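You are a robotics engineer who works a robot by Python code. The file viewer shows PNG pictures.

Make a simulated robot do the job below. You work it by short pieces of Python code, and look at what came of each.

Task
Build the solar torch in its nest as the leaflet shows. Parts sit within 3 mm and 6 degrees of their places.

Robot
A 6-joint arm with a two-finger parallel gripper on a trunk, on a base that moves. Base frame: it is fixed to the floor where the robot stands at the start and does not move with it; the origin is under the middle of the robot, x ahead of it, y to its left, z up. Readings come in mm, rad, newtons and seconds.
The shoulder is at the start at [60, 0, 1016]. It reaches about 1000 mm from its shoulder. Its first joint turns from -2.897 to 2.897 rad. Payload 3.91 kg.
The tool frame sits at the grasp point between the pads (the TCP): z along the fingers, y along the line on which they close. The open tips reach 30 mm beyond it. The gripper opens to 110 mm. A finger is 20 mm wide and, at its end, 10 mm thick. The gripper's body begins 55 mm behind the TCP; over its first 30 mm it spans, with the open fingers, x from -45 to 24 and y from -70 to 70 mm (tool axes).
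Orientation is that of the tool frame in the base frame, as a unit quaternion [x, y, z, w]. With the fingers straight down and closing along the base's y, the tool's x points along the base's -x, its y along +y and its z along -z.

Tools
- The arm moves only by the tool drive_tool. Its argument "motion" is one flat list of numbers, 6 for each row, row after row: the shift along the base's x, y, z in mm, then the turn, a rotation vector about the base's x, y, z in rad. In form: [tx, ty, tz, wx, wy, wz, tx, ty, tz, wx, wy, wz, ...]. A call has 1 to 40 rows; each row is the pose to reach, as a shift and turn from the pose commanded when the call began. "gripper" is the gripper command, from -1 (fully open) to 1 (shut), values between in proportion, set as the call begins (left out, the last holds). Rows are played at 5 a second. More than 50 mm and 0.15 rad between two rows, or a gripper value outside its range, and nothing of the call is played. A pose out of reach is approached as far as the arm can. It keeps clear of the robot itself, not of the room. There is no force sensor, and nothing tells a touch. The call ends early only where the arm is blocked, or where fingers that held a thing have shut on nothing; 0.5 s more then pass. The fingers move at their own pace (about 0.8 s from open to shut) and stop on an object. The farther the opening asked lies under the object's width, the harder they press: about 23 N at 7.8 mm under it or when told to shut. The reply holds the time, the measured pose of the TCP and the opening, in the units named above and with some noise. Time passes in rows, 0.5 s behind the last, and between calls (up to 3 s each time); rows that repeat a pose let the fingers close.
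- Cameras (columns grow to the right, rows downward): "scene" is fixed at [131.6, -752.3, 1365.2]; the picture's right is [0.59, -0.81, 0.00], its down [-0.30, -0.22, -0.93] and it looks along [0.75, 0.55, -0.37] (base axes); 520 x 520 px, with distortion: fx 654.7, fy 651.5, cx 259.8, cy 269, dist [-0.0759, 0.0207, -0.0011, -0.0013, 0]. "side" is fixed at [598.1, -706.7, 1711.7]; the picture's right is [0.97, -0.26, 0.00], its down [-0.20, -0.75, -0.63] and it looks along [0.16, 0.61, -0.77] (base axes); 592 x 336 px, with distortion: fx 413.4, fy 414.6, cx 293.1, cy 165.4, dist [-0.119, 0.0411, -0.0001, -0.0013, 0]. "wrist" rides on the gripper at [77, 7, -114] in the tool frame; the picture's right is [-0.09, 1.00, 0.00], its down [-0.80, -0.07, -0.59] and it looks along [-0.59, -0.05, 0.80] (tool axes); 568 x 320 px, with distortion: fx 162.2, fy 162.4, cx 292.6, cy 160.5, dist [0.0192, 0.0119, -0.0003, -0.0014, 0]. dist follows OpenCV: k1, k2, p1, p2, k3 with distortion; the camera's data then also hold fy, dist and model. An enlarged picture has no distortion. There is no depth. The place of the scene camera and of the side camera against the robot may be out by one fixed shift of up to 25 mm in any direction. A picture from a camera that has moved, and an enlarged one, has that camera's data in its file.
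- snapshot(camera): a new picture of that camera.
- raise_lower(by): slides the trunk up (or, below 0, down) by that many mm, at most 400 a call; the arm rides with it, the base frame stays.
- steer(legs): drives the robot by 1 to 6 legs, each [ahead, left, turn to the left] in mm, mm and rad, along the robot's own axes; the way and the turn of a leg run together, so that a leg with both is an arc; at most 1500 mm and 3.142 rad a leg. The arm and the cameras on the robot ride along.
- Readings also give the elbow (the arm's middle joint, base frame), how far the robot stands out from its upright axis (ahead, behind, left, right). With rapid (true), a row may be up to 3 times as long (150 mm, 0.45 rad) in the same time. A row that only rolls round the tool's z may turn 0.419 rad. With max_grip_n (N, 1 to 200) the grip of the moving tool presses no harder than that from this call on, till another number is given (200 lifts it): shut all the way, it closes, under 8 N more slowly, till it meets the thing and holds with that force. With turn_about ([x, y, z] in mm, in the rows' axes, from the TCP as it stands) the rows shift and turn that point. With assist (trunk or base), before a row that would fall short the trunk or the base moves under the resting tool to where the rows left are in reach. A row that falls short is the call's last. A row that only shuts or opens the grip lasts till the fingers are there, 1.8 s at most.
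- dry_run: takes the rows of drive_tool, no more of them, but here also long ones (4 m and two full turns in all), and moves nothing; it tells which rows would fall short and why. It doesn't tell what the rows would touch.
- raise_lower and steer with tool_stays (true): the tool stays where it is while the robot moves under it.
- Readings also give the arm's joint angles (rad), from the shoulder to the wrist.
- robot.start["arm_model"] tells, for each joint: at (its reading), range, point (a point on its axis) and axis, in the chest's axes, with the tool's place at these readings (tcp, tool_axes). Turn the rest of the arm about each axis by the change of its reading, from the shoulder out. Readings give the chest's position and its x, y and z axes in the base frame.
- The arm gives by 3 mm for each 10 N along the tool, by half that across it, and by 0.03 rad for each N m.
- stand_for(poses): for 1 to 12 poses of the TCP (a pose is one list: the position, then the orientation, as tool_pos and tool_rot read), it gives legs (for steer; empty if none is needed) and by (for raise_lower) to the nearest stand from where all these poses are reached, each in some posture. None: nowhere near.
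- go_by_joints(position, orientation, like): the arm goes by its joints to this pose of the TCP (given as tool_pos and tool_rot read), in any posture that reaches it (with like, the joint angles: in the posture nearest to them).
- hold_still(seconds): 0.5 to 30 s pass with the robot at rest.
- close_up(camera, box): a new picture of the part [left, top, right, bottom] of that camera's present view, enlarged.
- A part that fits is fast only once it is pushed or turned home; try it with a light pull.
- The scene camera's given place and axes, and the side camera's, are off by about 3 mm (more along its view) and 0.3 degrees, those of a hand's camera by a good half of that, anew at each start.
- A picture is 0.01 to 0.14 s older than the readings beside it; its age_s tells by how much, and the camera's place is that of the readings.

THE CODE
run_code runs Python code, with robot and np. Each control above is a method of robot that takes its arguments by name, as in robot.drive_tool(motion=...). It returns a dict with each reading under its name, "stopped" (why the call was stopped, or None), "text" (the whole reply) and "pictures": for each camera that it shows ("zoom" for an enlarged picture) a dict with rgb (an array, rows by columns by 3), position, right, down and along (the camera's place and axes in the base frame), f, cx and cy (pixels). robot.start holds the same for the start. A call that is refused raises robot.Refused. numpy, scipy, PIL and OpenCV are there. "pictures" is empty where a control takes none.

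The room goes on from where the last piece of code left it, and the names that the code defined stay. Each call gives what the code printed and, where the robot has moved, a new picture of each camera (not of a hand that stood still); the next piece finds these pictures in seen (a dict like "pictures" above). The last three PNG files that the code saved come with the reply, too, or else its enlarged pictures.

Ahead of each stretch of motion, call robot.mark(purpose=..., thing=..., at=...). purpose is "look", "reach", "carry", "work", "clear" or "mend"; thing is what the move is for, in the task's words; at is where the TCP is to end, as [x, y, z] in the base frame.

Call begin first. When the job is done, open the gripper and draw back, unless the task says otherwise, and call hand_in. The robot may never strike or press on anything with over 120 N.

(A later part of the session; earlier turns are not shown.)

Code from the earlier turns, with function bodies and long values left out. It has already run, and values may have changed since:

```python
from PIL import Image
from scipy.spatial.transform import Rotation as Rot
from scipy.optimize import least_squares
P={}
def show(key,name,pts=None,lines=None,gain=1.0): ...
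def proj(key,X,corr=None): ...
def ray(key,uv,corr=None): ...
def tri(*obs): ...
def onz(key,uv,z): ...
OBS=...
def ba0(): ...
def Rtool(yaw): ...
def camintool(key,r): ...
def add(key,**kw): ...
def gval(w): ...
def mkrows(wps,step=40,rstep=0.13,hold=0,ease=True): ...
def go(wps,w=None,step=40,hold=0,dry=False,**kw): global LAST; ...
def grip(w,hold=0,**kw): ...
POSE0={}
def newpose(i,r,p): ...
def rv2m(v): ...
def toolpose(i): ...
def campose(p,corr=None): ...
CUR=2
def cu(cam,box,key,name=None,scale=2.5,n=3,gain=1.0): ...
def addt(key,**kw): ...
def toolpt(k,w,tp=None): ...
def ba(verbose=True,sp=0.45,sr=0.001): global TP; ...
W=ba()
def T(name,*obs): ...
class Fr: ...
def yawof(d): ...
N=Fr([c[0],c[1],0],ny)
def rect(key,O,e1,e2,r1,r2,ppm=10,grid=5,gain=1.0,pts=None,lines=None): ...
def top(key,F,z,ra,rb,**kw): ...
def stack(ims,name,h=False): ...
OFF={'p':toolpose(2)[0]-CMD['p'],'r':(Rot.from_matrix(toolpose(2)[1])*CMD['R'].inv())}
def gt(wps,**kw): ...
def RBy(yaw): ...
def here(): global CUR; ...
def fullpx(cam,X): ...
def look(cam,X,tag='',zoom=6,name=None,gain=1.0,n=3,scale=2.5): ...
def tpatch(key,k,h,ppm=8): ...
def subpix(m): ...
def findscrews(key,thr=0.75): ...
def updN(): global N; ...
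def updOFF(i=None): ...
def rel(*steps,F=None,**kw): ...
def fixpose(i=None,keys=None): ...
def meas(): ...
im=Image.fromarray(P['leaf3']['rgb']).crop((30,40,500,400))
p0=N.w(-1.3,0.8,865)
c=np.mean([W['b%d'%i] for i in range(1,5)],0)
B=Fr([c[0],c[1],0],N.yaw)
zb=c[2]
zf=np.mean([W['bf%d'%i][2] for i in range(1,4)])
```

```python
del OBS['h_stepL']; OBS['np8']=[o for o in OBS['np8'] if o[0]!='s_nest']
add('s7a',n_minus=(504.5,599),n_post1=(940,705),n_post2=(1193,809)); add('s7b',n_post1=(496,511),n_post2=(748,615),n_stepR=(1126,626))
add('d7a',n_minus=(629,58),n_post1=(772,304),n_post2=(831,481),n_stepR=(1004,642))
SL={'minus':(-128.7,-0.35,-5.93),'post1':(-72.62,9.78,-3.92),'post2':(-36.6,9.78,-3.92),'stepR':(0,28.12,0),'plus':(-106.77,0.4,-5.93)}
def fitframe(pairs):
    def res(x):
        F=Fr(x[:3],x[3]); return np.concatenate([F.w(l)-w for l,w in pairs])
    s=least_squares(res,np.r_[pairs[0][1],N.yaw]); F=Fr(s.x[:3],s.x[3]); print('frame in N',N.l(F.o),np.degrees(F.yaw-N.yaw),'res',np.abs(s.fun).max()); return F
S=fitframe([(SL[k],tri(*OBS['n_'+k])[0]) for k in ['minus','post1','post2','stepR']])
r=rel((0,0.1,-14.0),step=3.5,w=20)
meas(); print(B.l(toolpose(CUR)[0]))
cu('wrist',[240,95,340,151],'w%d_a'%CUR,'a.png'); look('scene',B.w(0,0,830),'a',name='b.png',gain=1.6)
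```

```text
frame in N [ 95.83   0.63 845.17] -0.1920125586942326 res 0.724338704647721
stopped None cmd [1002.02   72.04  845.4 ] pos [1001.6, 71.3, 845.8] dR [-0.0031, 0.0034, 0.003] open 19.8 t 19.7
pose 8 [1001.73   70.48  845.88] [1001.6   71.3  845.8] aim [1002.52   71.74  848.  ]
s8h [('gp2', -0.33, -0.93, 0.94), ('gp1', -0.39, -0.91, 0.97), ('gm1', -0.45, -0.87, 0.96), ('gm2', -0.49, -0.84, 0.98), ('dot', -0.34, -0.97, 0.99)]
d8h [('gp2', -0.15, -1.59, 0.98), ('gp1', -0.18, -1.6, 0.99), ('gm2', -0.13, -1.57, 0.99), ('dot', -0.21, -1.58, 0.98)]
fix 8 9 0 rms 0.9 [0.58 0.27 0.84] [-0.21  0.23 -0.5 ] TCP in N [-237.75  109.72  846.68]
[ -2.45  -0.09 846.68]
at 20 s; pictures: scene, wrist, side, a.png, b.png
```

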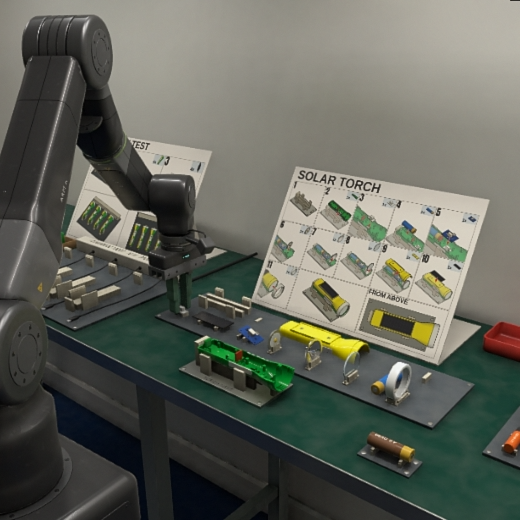

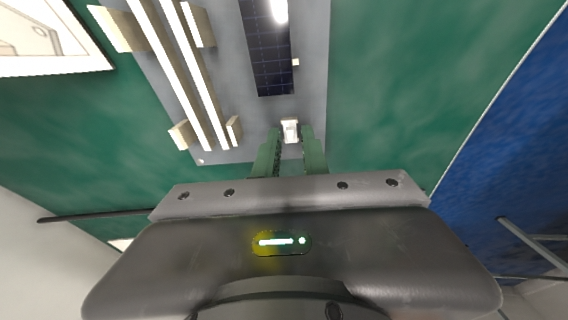

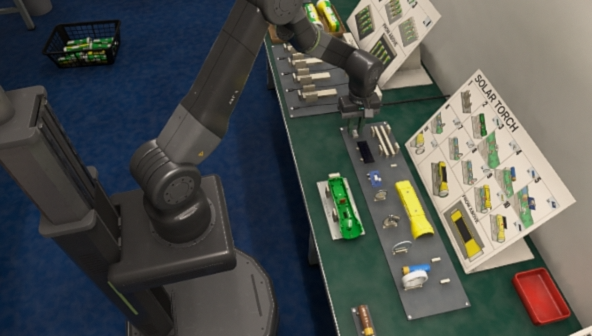

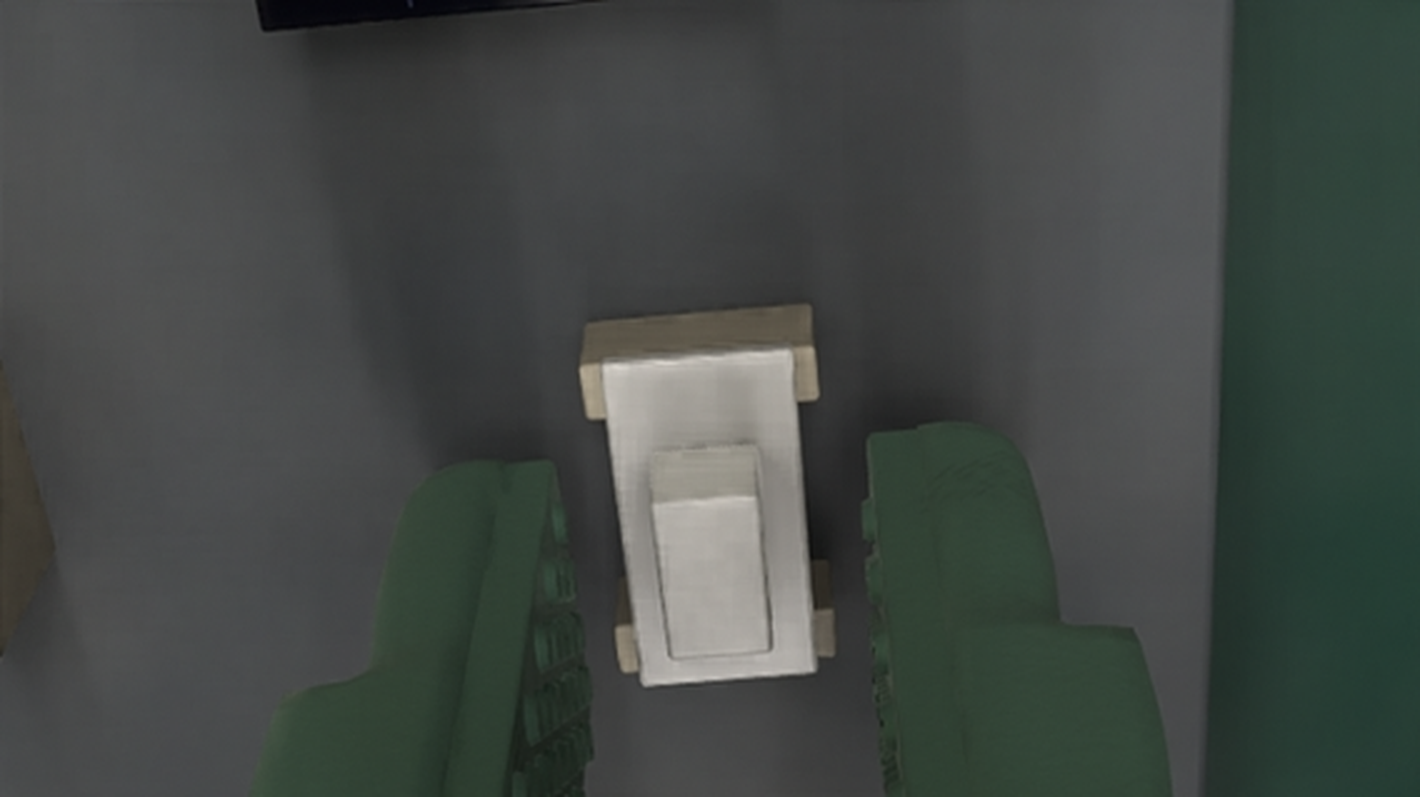

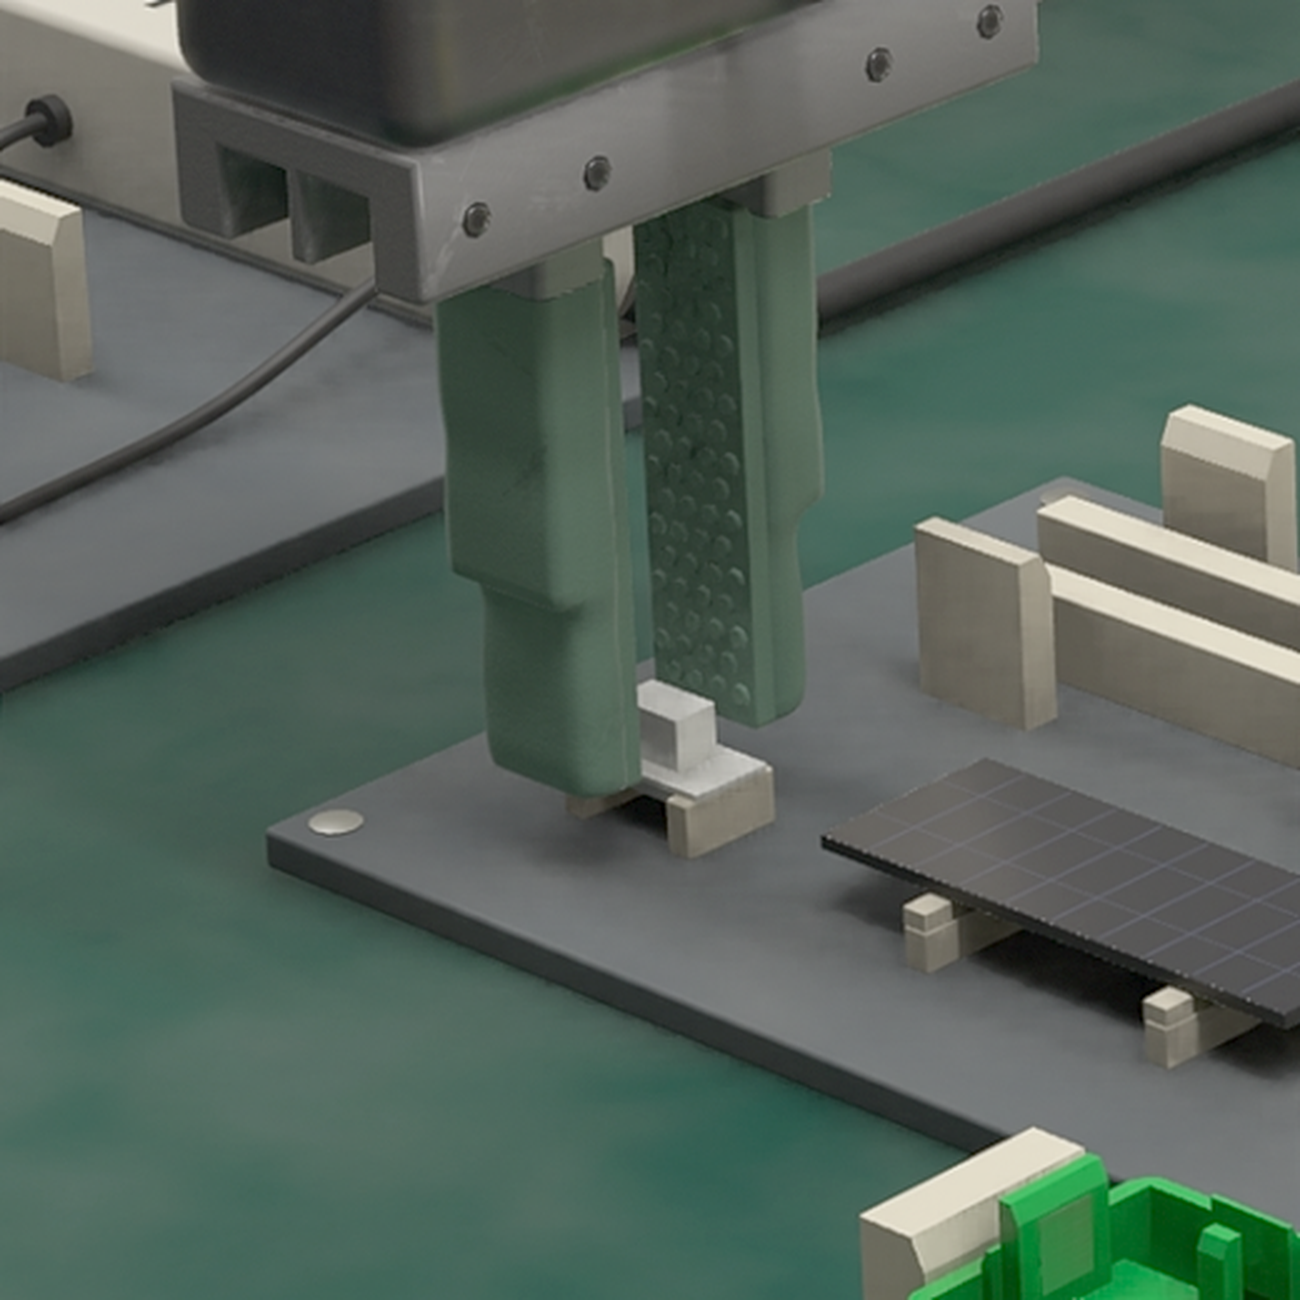

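```python
add('w8_a',b1=(652,503),b2=(757,495),b3=(771,651),b4=(669,658),bf1=(602,364),bf2=(793,349),bf3=(817,671))
fixpose(); p0=toolpose(8)[0]
r=grip(0,max_grip_n=15)
if 3<r['opening']<9:
    updOFF(); a=p0+[0,0,22]-OFF['p']
    OFF['p']=np.array([0.0,-1.8,1.4]); OFF['r']=Rot.from_rotvec([0.0015,0.0025,0.003])
    robot.mark(purpose='carry',thing='white slider',at=S.w(-52.4,0,18.7).tolist())
    r=gt([(a+OFF['p'],None,12),(p0+[-15,-30,52],None,30),(S.w(-62,8,60),RBy(N.yaw),42),(S.w(-52.4,0,44),None,14),(S.w(-52.4,0,33),None,6)])
    meas(); print(S.l(toolpose(CUR)[0]))
    cu('wrist',[240,100,340,156],'w%d_a'%CUR,'a.png'); cu('wrist',[215,40,355,119],'w%d_b'%CUR,'c.png'); look('scene',S.w(-45,0,5),'a',name='b.png',gain=1.6)
```

```text
fix 8 9 7 rms 0.95 [0.41 0.37 0.93] [1.69 1.15 0.27] TCP in N [-237.84  109.54  846.77]
stopped None cmd [1002.02   72.04  845.4 ] pos [1001.7, 71.4, 847.3] dR [-0.0004, 0.0005, 0.0015] open 6.3 t 20.9
OFF [ 0.05 -0.77  1.37] [-0.46  4.53  2.99]
stopped None cmd [ 875.35 -200.57  876.77] pos [874.8, -202.1, 881.3] dR [-0.0, -0.0017, -0.0043] open 6.2 t 24.7
pose 9 [ 873.65 -201.64  879.38] [ 874.8 -202.1  881.3] aim [ 875.35 -202.37  878.17]
s9h [('gp2', -0.13, 0.6, 0.94), ('gp1', -0.13, 0.62, 0.95), ('gm1', -0.21, 0.65, 0.95), ('gm2', -0.27, 0.66, 0.95), ('dot', -0.07, 0.52, 0.98)]
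d9h [('gp2', -0.21, 0.16, 0.97), ('gp1', -0.16, 0.13, 0.97), ('gm1', -0.09, 0.07, 0.96), ('gm2', 0.01, 0.05, 0.98), ('dot', -0.07, 0.15, 0.98)]
fix 9 10 0 rms 0.64 [ 0.34  0.17 -0.69] [-0.19 -0.08 -0.24] TCP in N [ 42.81  -0.02 879.65]
[-53.02  -0.83  34.48]
at 25 s; pictures: scene, wrist, side, a.png, c.png, b.png
```

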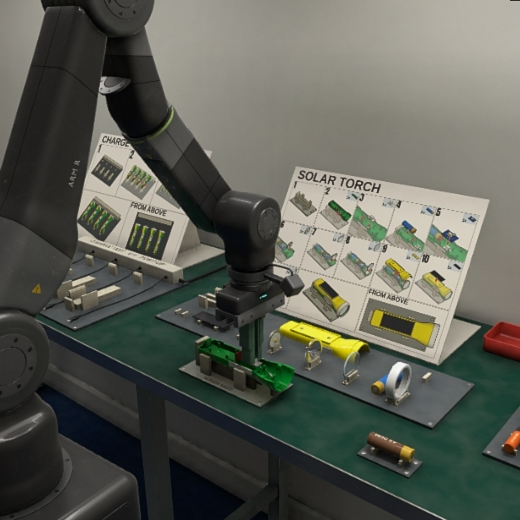

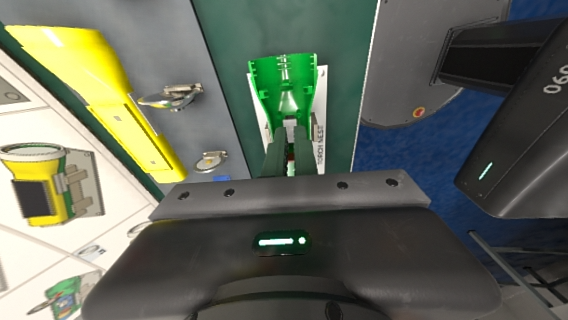

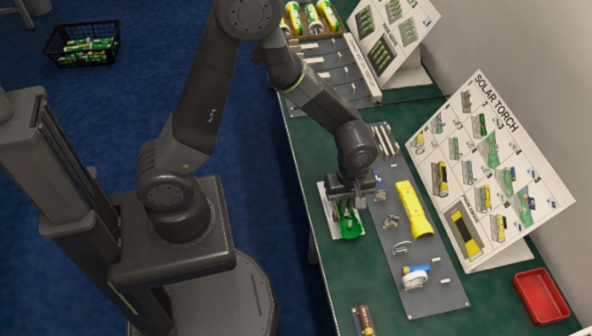

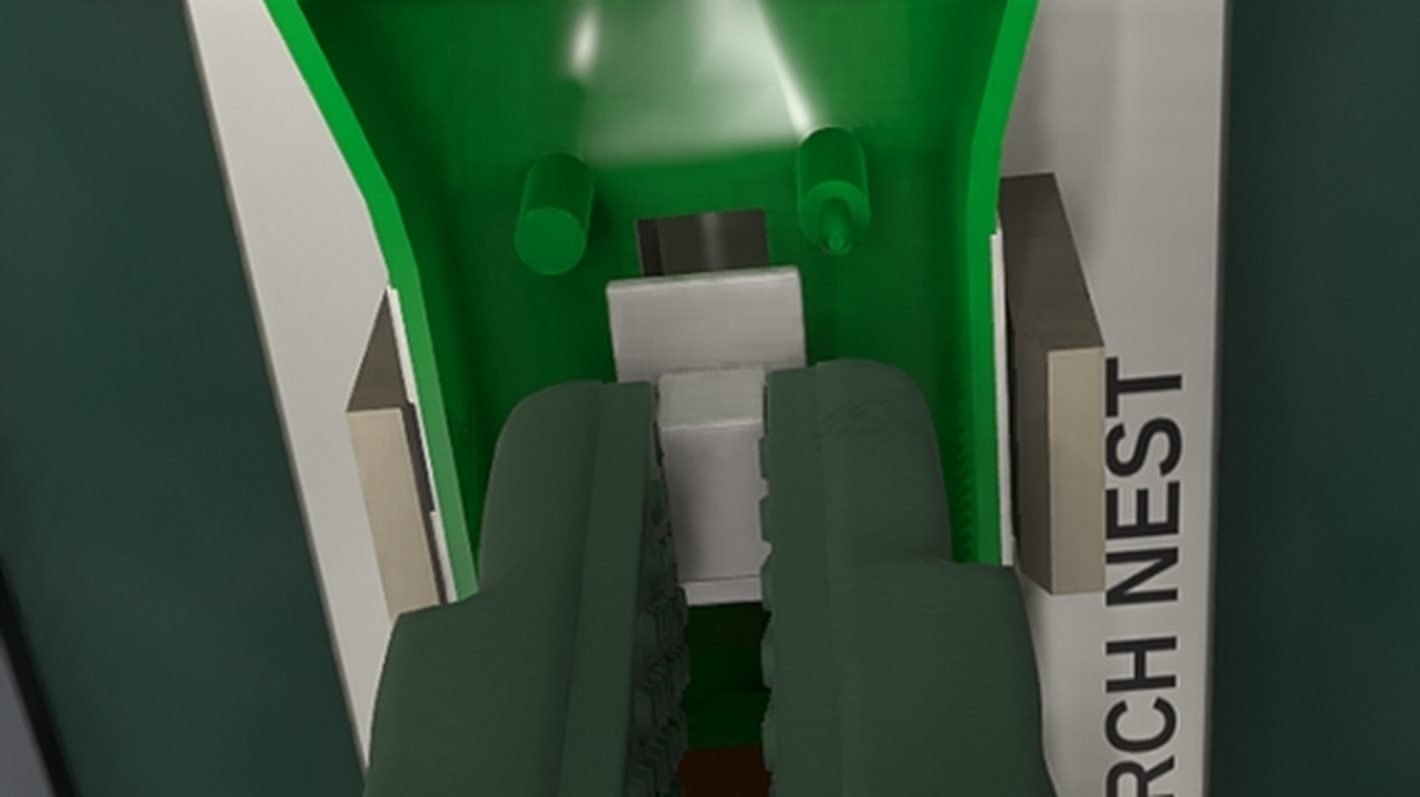

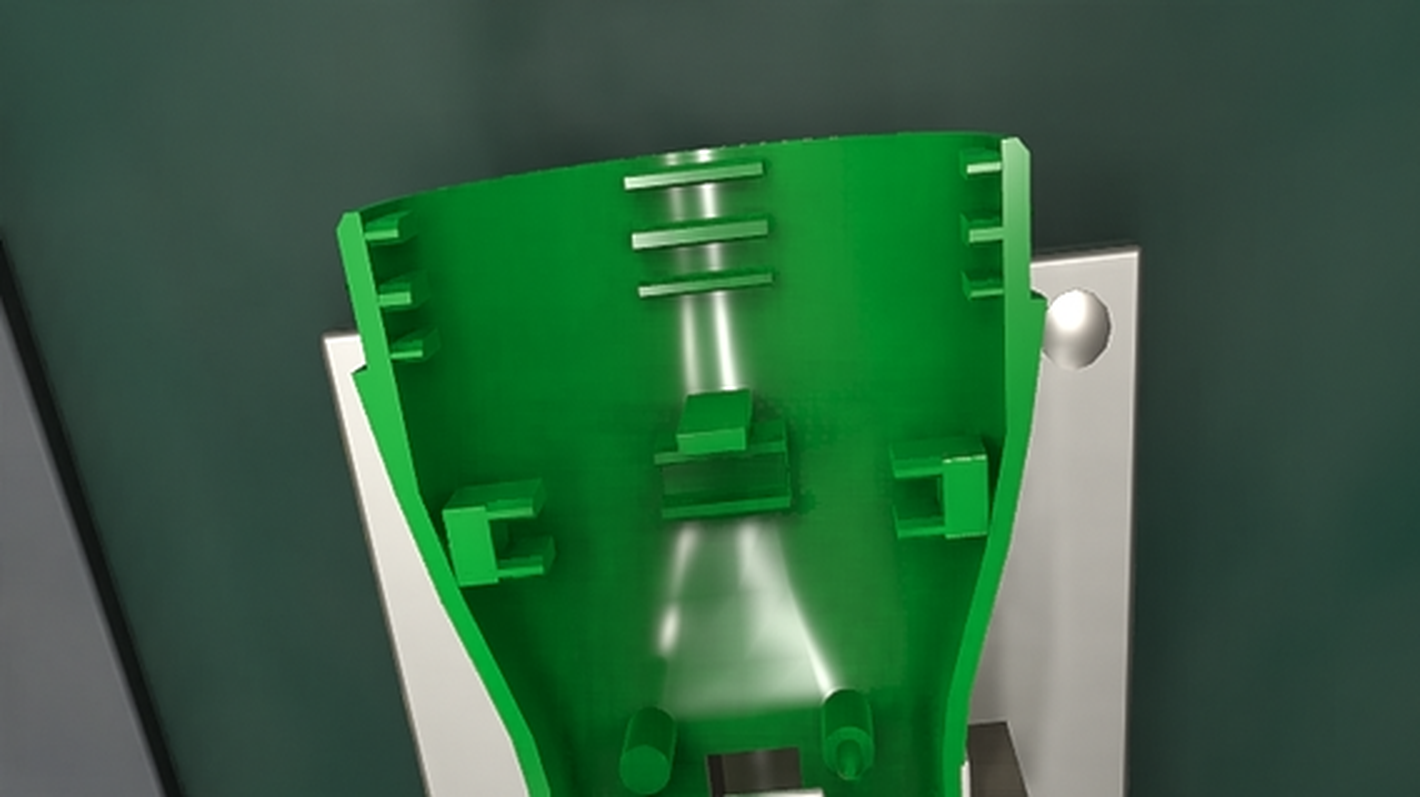

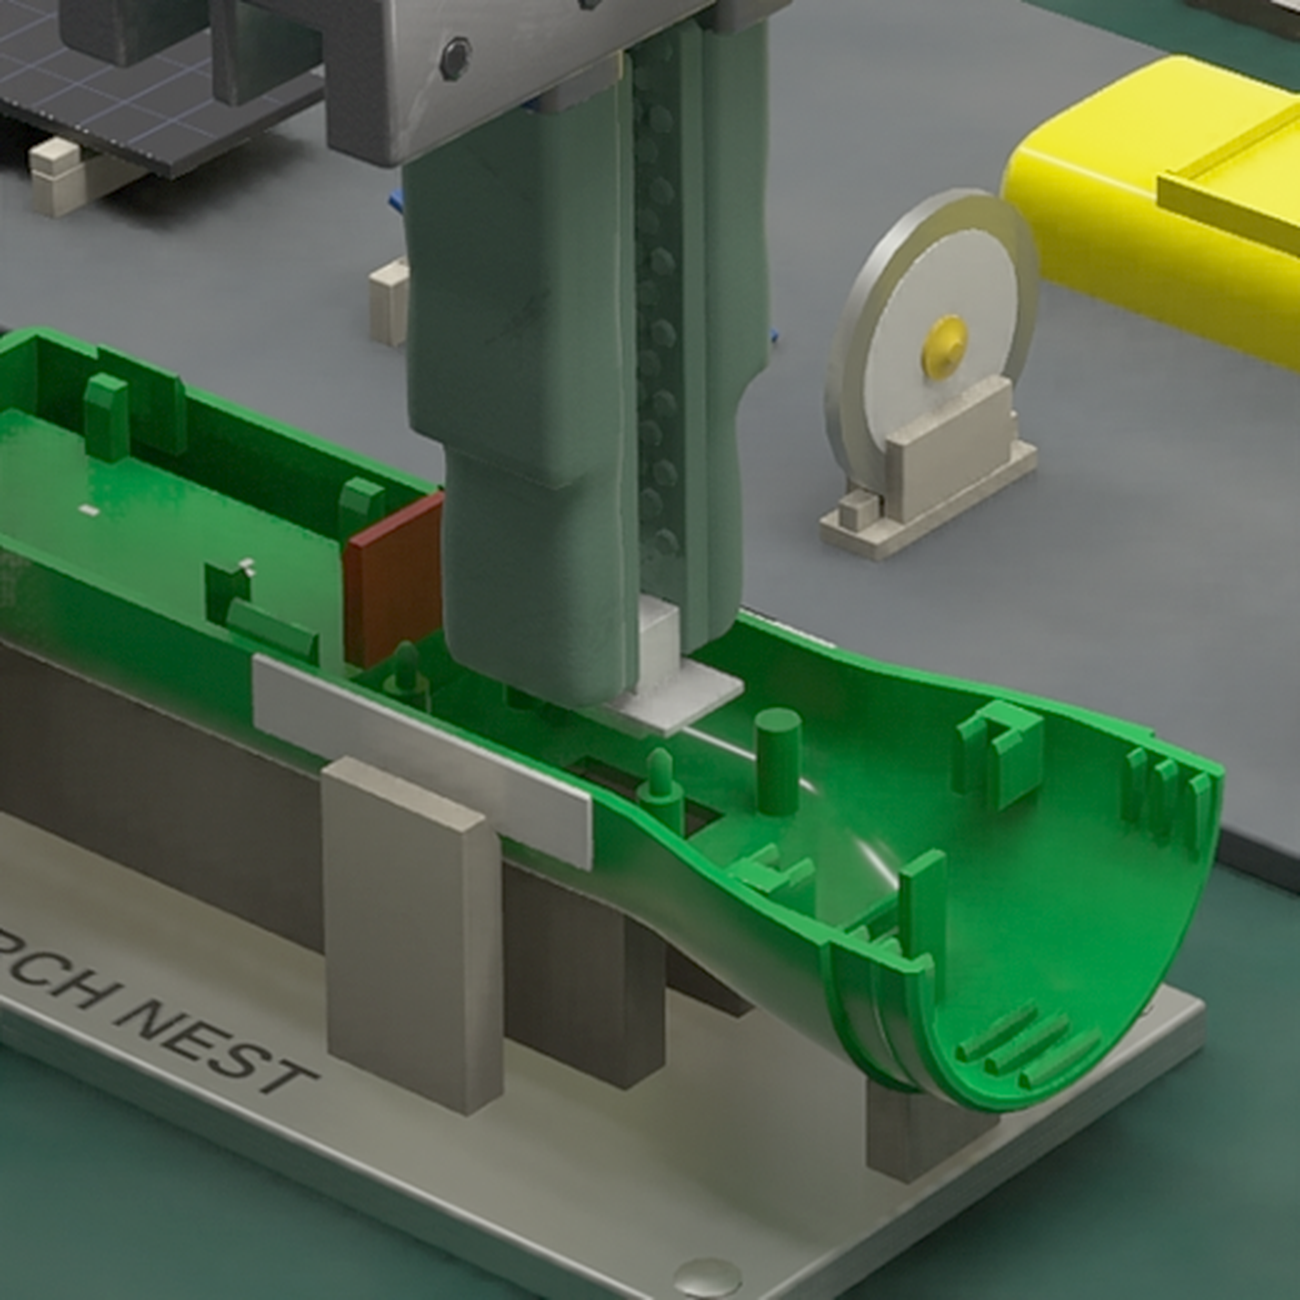

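```python
add('w9_a',n_post2=(550,240),np4=(1104,346),np3=(1105,590),np8=(346,411),h2_f1=(606,287),h2_f2=(798,269))
add('w9_b',n_stepR=(353,372),n_stepL=(1047,299),pcFL=(1140,249),pcFR=(323,336))
add('s9a',h2_f1=(744,683),h2_f2=(670,729),n_stepL=(820,944))
POSE0[9]['p']=POSE0[9]['pc']
W.update(ba(sp=0.6,verbose=True)); updN()
SL['stepL']=(0,-28.12,0)
S=fitframe([(SL[k],W['n_'+k]) for k in ['minus','post1','post2','stepR','stepL']])
for k in ['n_minus','n_post1','n_post2','n_stepR','n_stepL','h2_f1','h2_f2']: print(k,S.l(W[k]))
print(S.l(toolpose(9)[0]), (Rot.from_matrix(toolpose(9)[1])*RBy(S.yaw).inv()).as_rotvec()*1000)
print(S.l(onz('w9_a',(636,220),S.o[2]-14.3)),S.l(onz('w9_a',(765,209),S.o[2]-14.3)))
top('w9_b',S,0,(-45,15),(-32,32),ppm=20).save('a.png')
```

```text
res w2_c post2 [-0.38  2.64]
  res s_g gp4 [-2.99 -1.29]
  res w3_b pan3 [3.67 0.48]
  res s_a b2 [2.67 0.43]
  tres w2_f gm1 [-3.34 -2.05]
  tres w2_f gp1 [-0.65 -2.8 ]
  tres d2_f dot [-1.53 -2.7 ]
  tres d2_f fm [-2.84 -1.74]
  tres d2_f fmb [-0.83 -5.32]
rms 0.737296866319007
scene [12.19 -2.08  0.14] [ 3.87 -0.33  5.41]
side [10.21 -4.6  -4.08] [ 0.96 -2.65 -2.88]
wrist [-1.55  1.52 -0.19] [-3.21  1.17  0.35]
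TP [ 23.39 -64.27  25.16  45.83  24.83   6.54 -88.24   9.31  29.8    0.92]
4 [0.04 0.25 0.89] [ 0.2   0.83 -0.12] cam-true [-0.38 -0.36 -0.83] read-true [ 0.31 -0.14 -0.95] true-cmd [-0.95 -1.75  1.38] [1.68 2.54 2.84]
5 [ 0.25 -0.36 -0.02] [ 1.06  1.11 -0.68] cam-true [-0.26  0.25 -0.04] read-true [-0.23  0.48  0.07] true-cmd [ 0.41 -1.57  2.36] [1.62 2.43 2.41]
6 [ 0.43 -0.42 -0.04] [ 0.79  0.64 -0.47] cam-true [-0.65  0.4   0.1 ] read-true [-0.2   0.44 -0.02] true-cmd [ 0.78 -1.7   4.35] [1.43 0.92 2.69]
7 [-0.14 -0.48 -0.48] [ 1.32 -0.1  -0.67] cam-true [-0.09  1.13  0.48] read-true [ 0.38 -0.18  0.47] true-cmd [-0.1  -0.27  0.53] [0.72 2.61 3.25]
8 [0.28 0.37 0.79] [1.18 0.76 0.24] cam-true [-0.22 -0.78 -0.74] read-true [-0.35  0.04 -0.83] true-cmd [-0.07 -0.78  1.23] [-0.97  4.13  2.96]
9 [ 0.73 -0.16  0.11] [-0.73 -0.16 -0.14] cam-true [-0.73  0.16 -0.11] read-true [ 0.42 -0.3   1.81] true-cmd [-0.97 -1.23  2.72] [-0.01 -2.91 -3.05]
N [ 877.18 -159.03  839.99] -3.7359683672700923
frame in N [ 95.99   0.71 845.14] -0.07692802481852062 res 0.500343139422057
n_minus [-129.2    -0.38   -6.13]
n_post1 [-72.94   9.85  -4.09]
n_post2 [-36.68   9.79  -3.92]
n_stepR [ 0.48 28.05  0.17]
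n_stepL [  0.42 -28.11   0.2 ]
h2_f1 [-38.     5.78   1.85]
h2_f2 [-37.76  -7.1    2.1 ]
[-53.12  -0.78  34.34] [-1.52 -5.41 -4.32]
[-39.68   4.67 -14.3 ] [-39.72  -4.78 -14.3 ]
at 25 s; pictures: a.png
```

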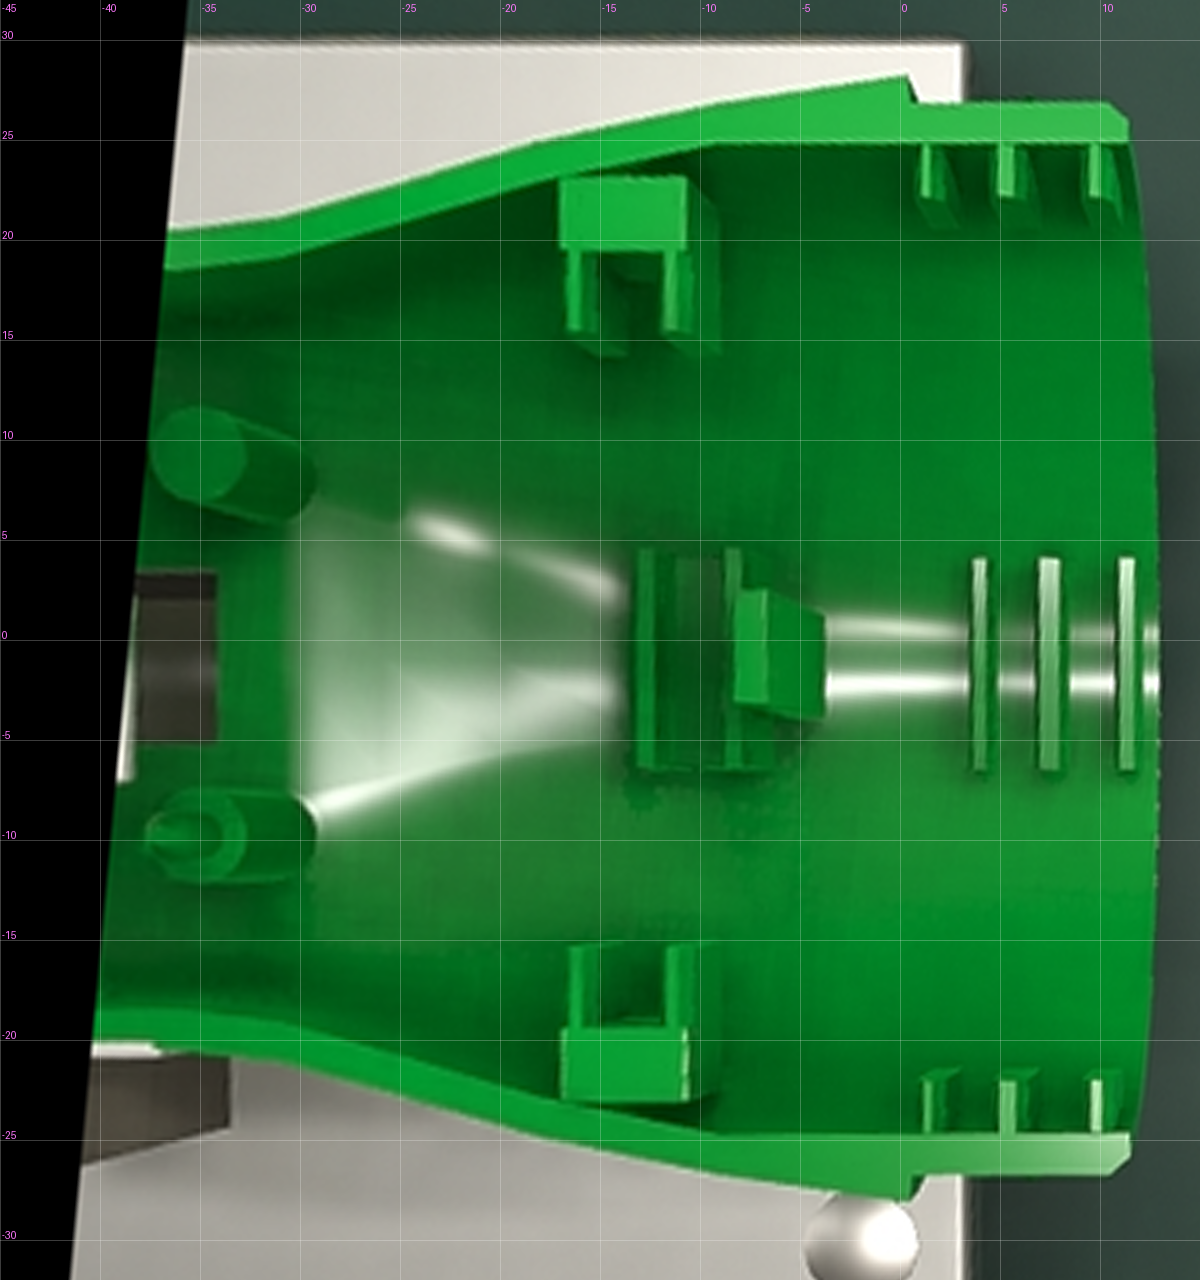

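```python
SL={'minus':(-129.2,-0.38,-6.13),'post1':(-72.94,9.82,-4.05),'post2':(-36.68,9.82,-3.95),'stepR':(0.45,28.08,0.18),'stepL':(0.45,-28.08,0.18)}
_here=here
def here():
    _here(); POSE0[CUR]['p']=0.7*POSE0[CUR]['pc']+0.3*POSE0[CUR]['pr']
r=rel((0.4,0.5,-3,2),(0.4,0.5,-15.7,3))
meas(); print(S.l(toolpose(CUR)[0]))
cu('wrist',[240,100,340,156],'w%d_a'%CUR,'a.png'); look('scene',S.w(-45,0,5),'a',name='b.png',gain=1.6)
```

```text
stopped None cmd [ 875.82 -201.    861.07] pos [875.8, -202.3, 864.2] dR [-0.0014, -0.0002, -0.0043] open 6.2 t 26.1
pose 10 [ 876.6  -203.45  864.32] [ 875.8 -202.3  864.2] aim [ 875.82 -202.8   862.47]
s10h [('gp2', 0.85, -0.06, 0.93), ('gp1', 0.85, -0.07, 0.93), ('gm1', 0.84, -0.08, 0.96), ('gm2', 0.81, -0.07, 0.96), ('dot', 0.92, -0.1, 0.99)]
d10h [('gp2', 0.68, -0.24, 0.97), ('gp1', 0.69, -0.32, 0.97), ('gm1', 0.73, -0.41, 0.97), ('gm2', 0.85, -0.48, 0.98), ('dot', 0.72, -0.25, 0.98)]
fix 10 10 0 rms 0.28 [-0.55  0.27 -0.09] [-0.1  -0.35  0.02] TCP in N [ 43.8    1.48 864.19]
[-52.19   0.71  19.05]
at 26 s; pictures: scene, wrist, side, a.png, b.png
```

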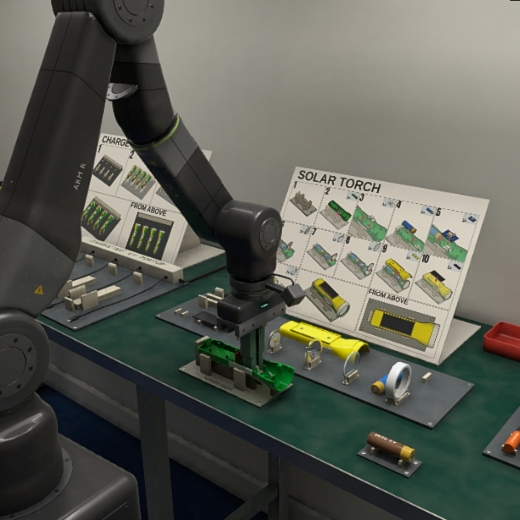

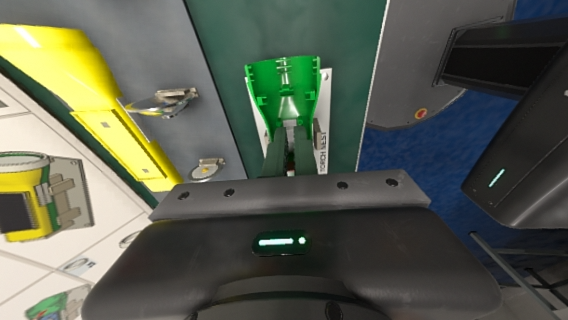

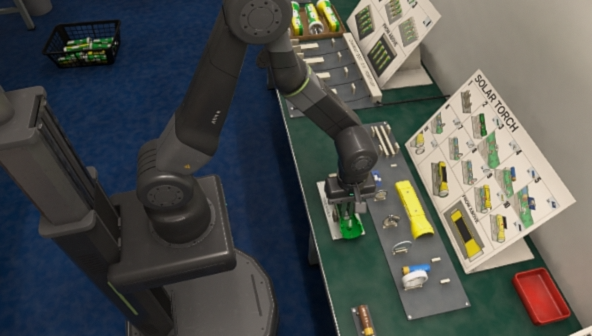

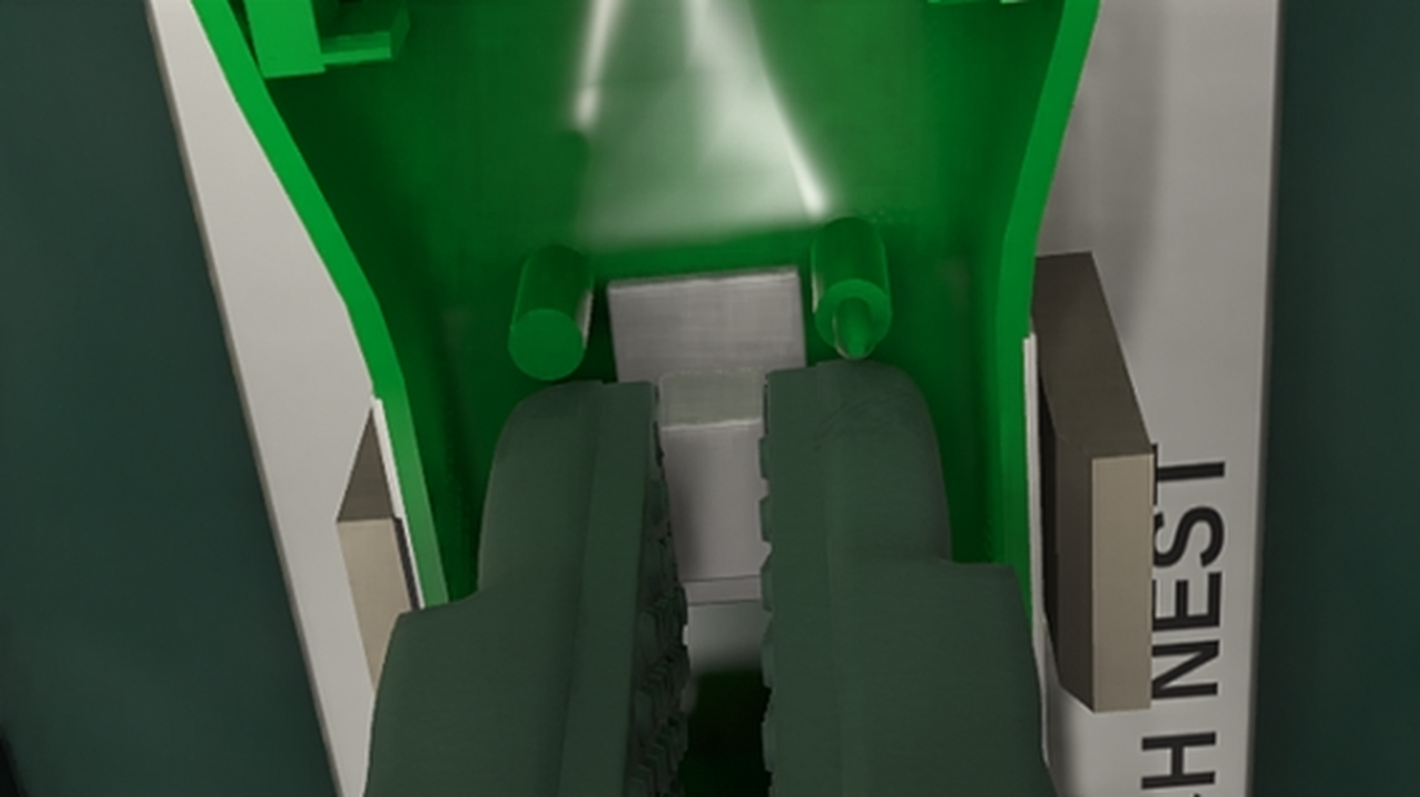

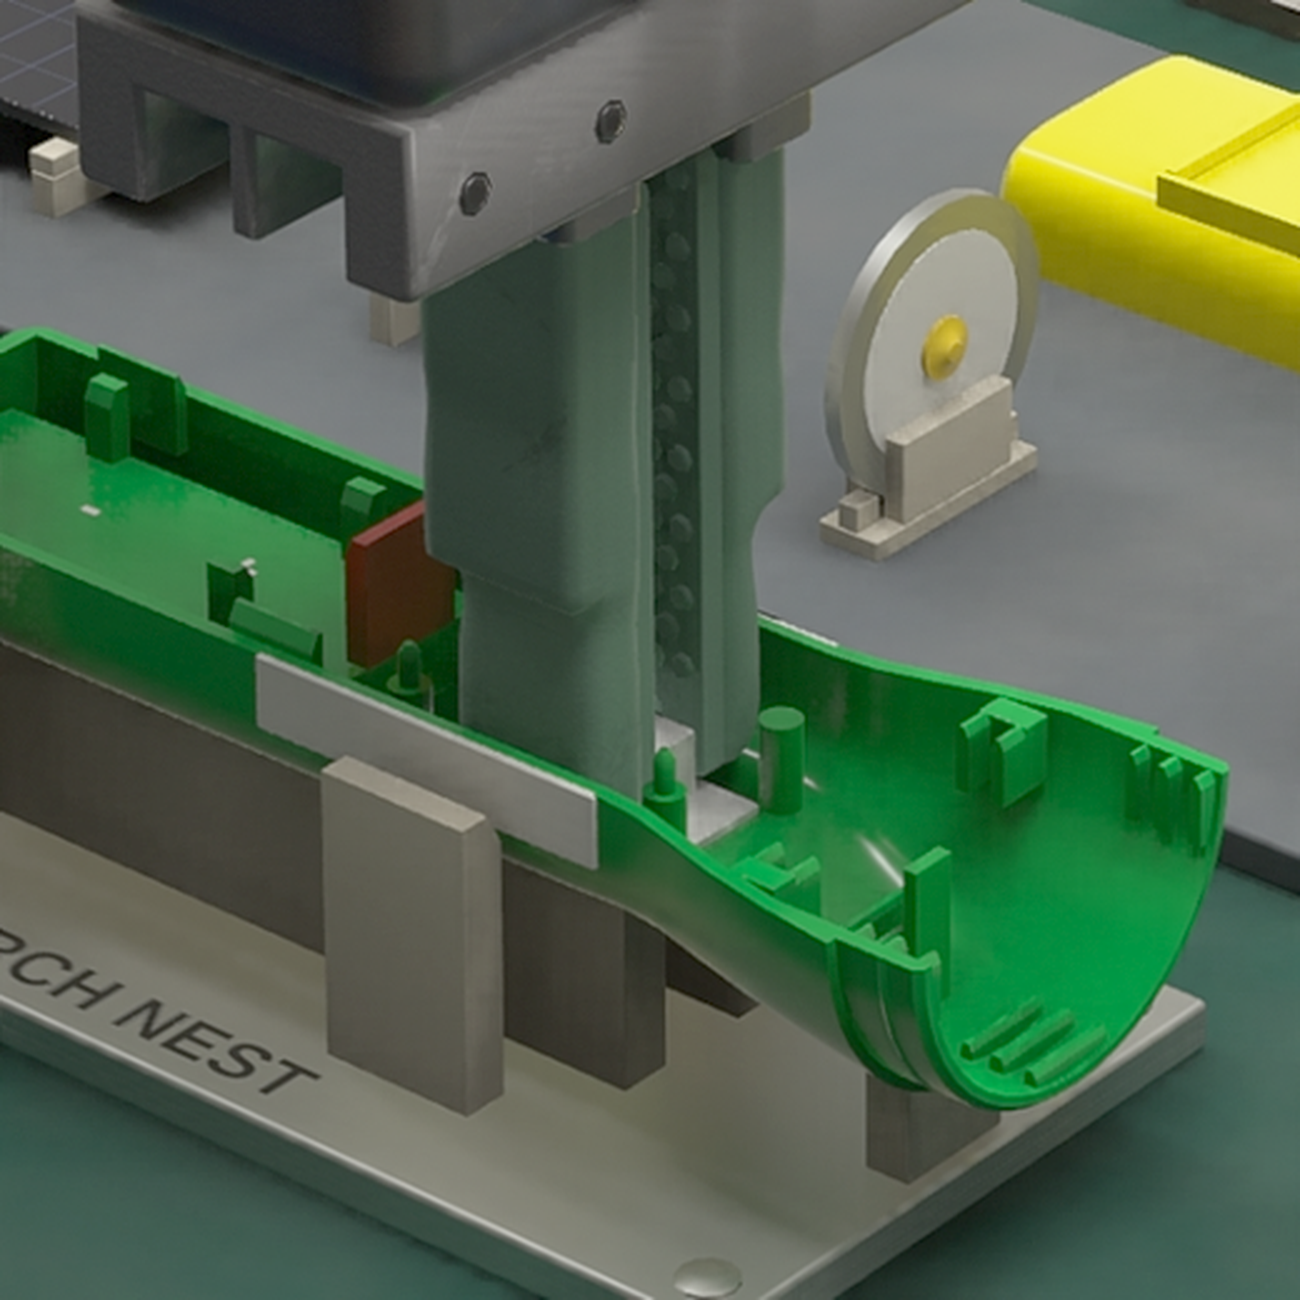

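```python
robot.mark(purpose='work',thing='white slider',at=S.w(-52.3,0,18.8).tolist())
r=rel((0,-0.6,-0.6,1),(0,-0.7,-3.0,1))
meas(); print(S.l(toolpose(CUR)[0]))
cu('wrist',[240,100,340,156],'w%d_a'%CUR,'a.png'); look('scene',S.w(-45,0,5),'a',name='b.png',gain=1.6)
```

```text
stopped None cmd [ 875.12 -200.96  858.07] pos [875.6, -202.2, 864.2] dR [-0.0016, -0.0059, -0.0043] open 6.2 t 27.1
pose 11 [ 874.83 -202.45  864.37] [ 875.6 -202.2  864.2] aim [ 875.12 -202.76  859.47]
s11h [('gp2', -1.05, 0.54, 0.95), ('gp1', -1.08, 0.52, 0.94), ('gm1', -1.13, 0.54, 0.95), ('gm2', -1.18, 0.58, 0.96), ('dot', -1.06, 0.48, 0.99)]
d11h [('gp2', -0.73, 0.85, 0.96), ('gp1', -0.73, 0.72, 0.96), ('gm1', -0.65, 0.73, 0.97), ('gm2', -0.68, 0.67, 0.98), ('dot', -0.75, 0.84, 0.98)]
fix 11 10 0 rms 0.32 [ 0.52 -0.46 -0.18] [0.07 0.08 0.06] TCP in N [ 43.82   1.26 864.14]
[-52.17   0.49  19.  ]
at 27 s; pictures: scene, wrist, side, a.png, b.png
```

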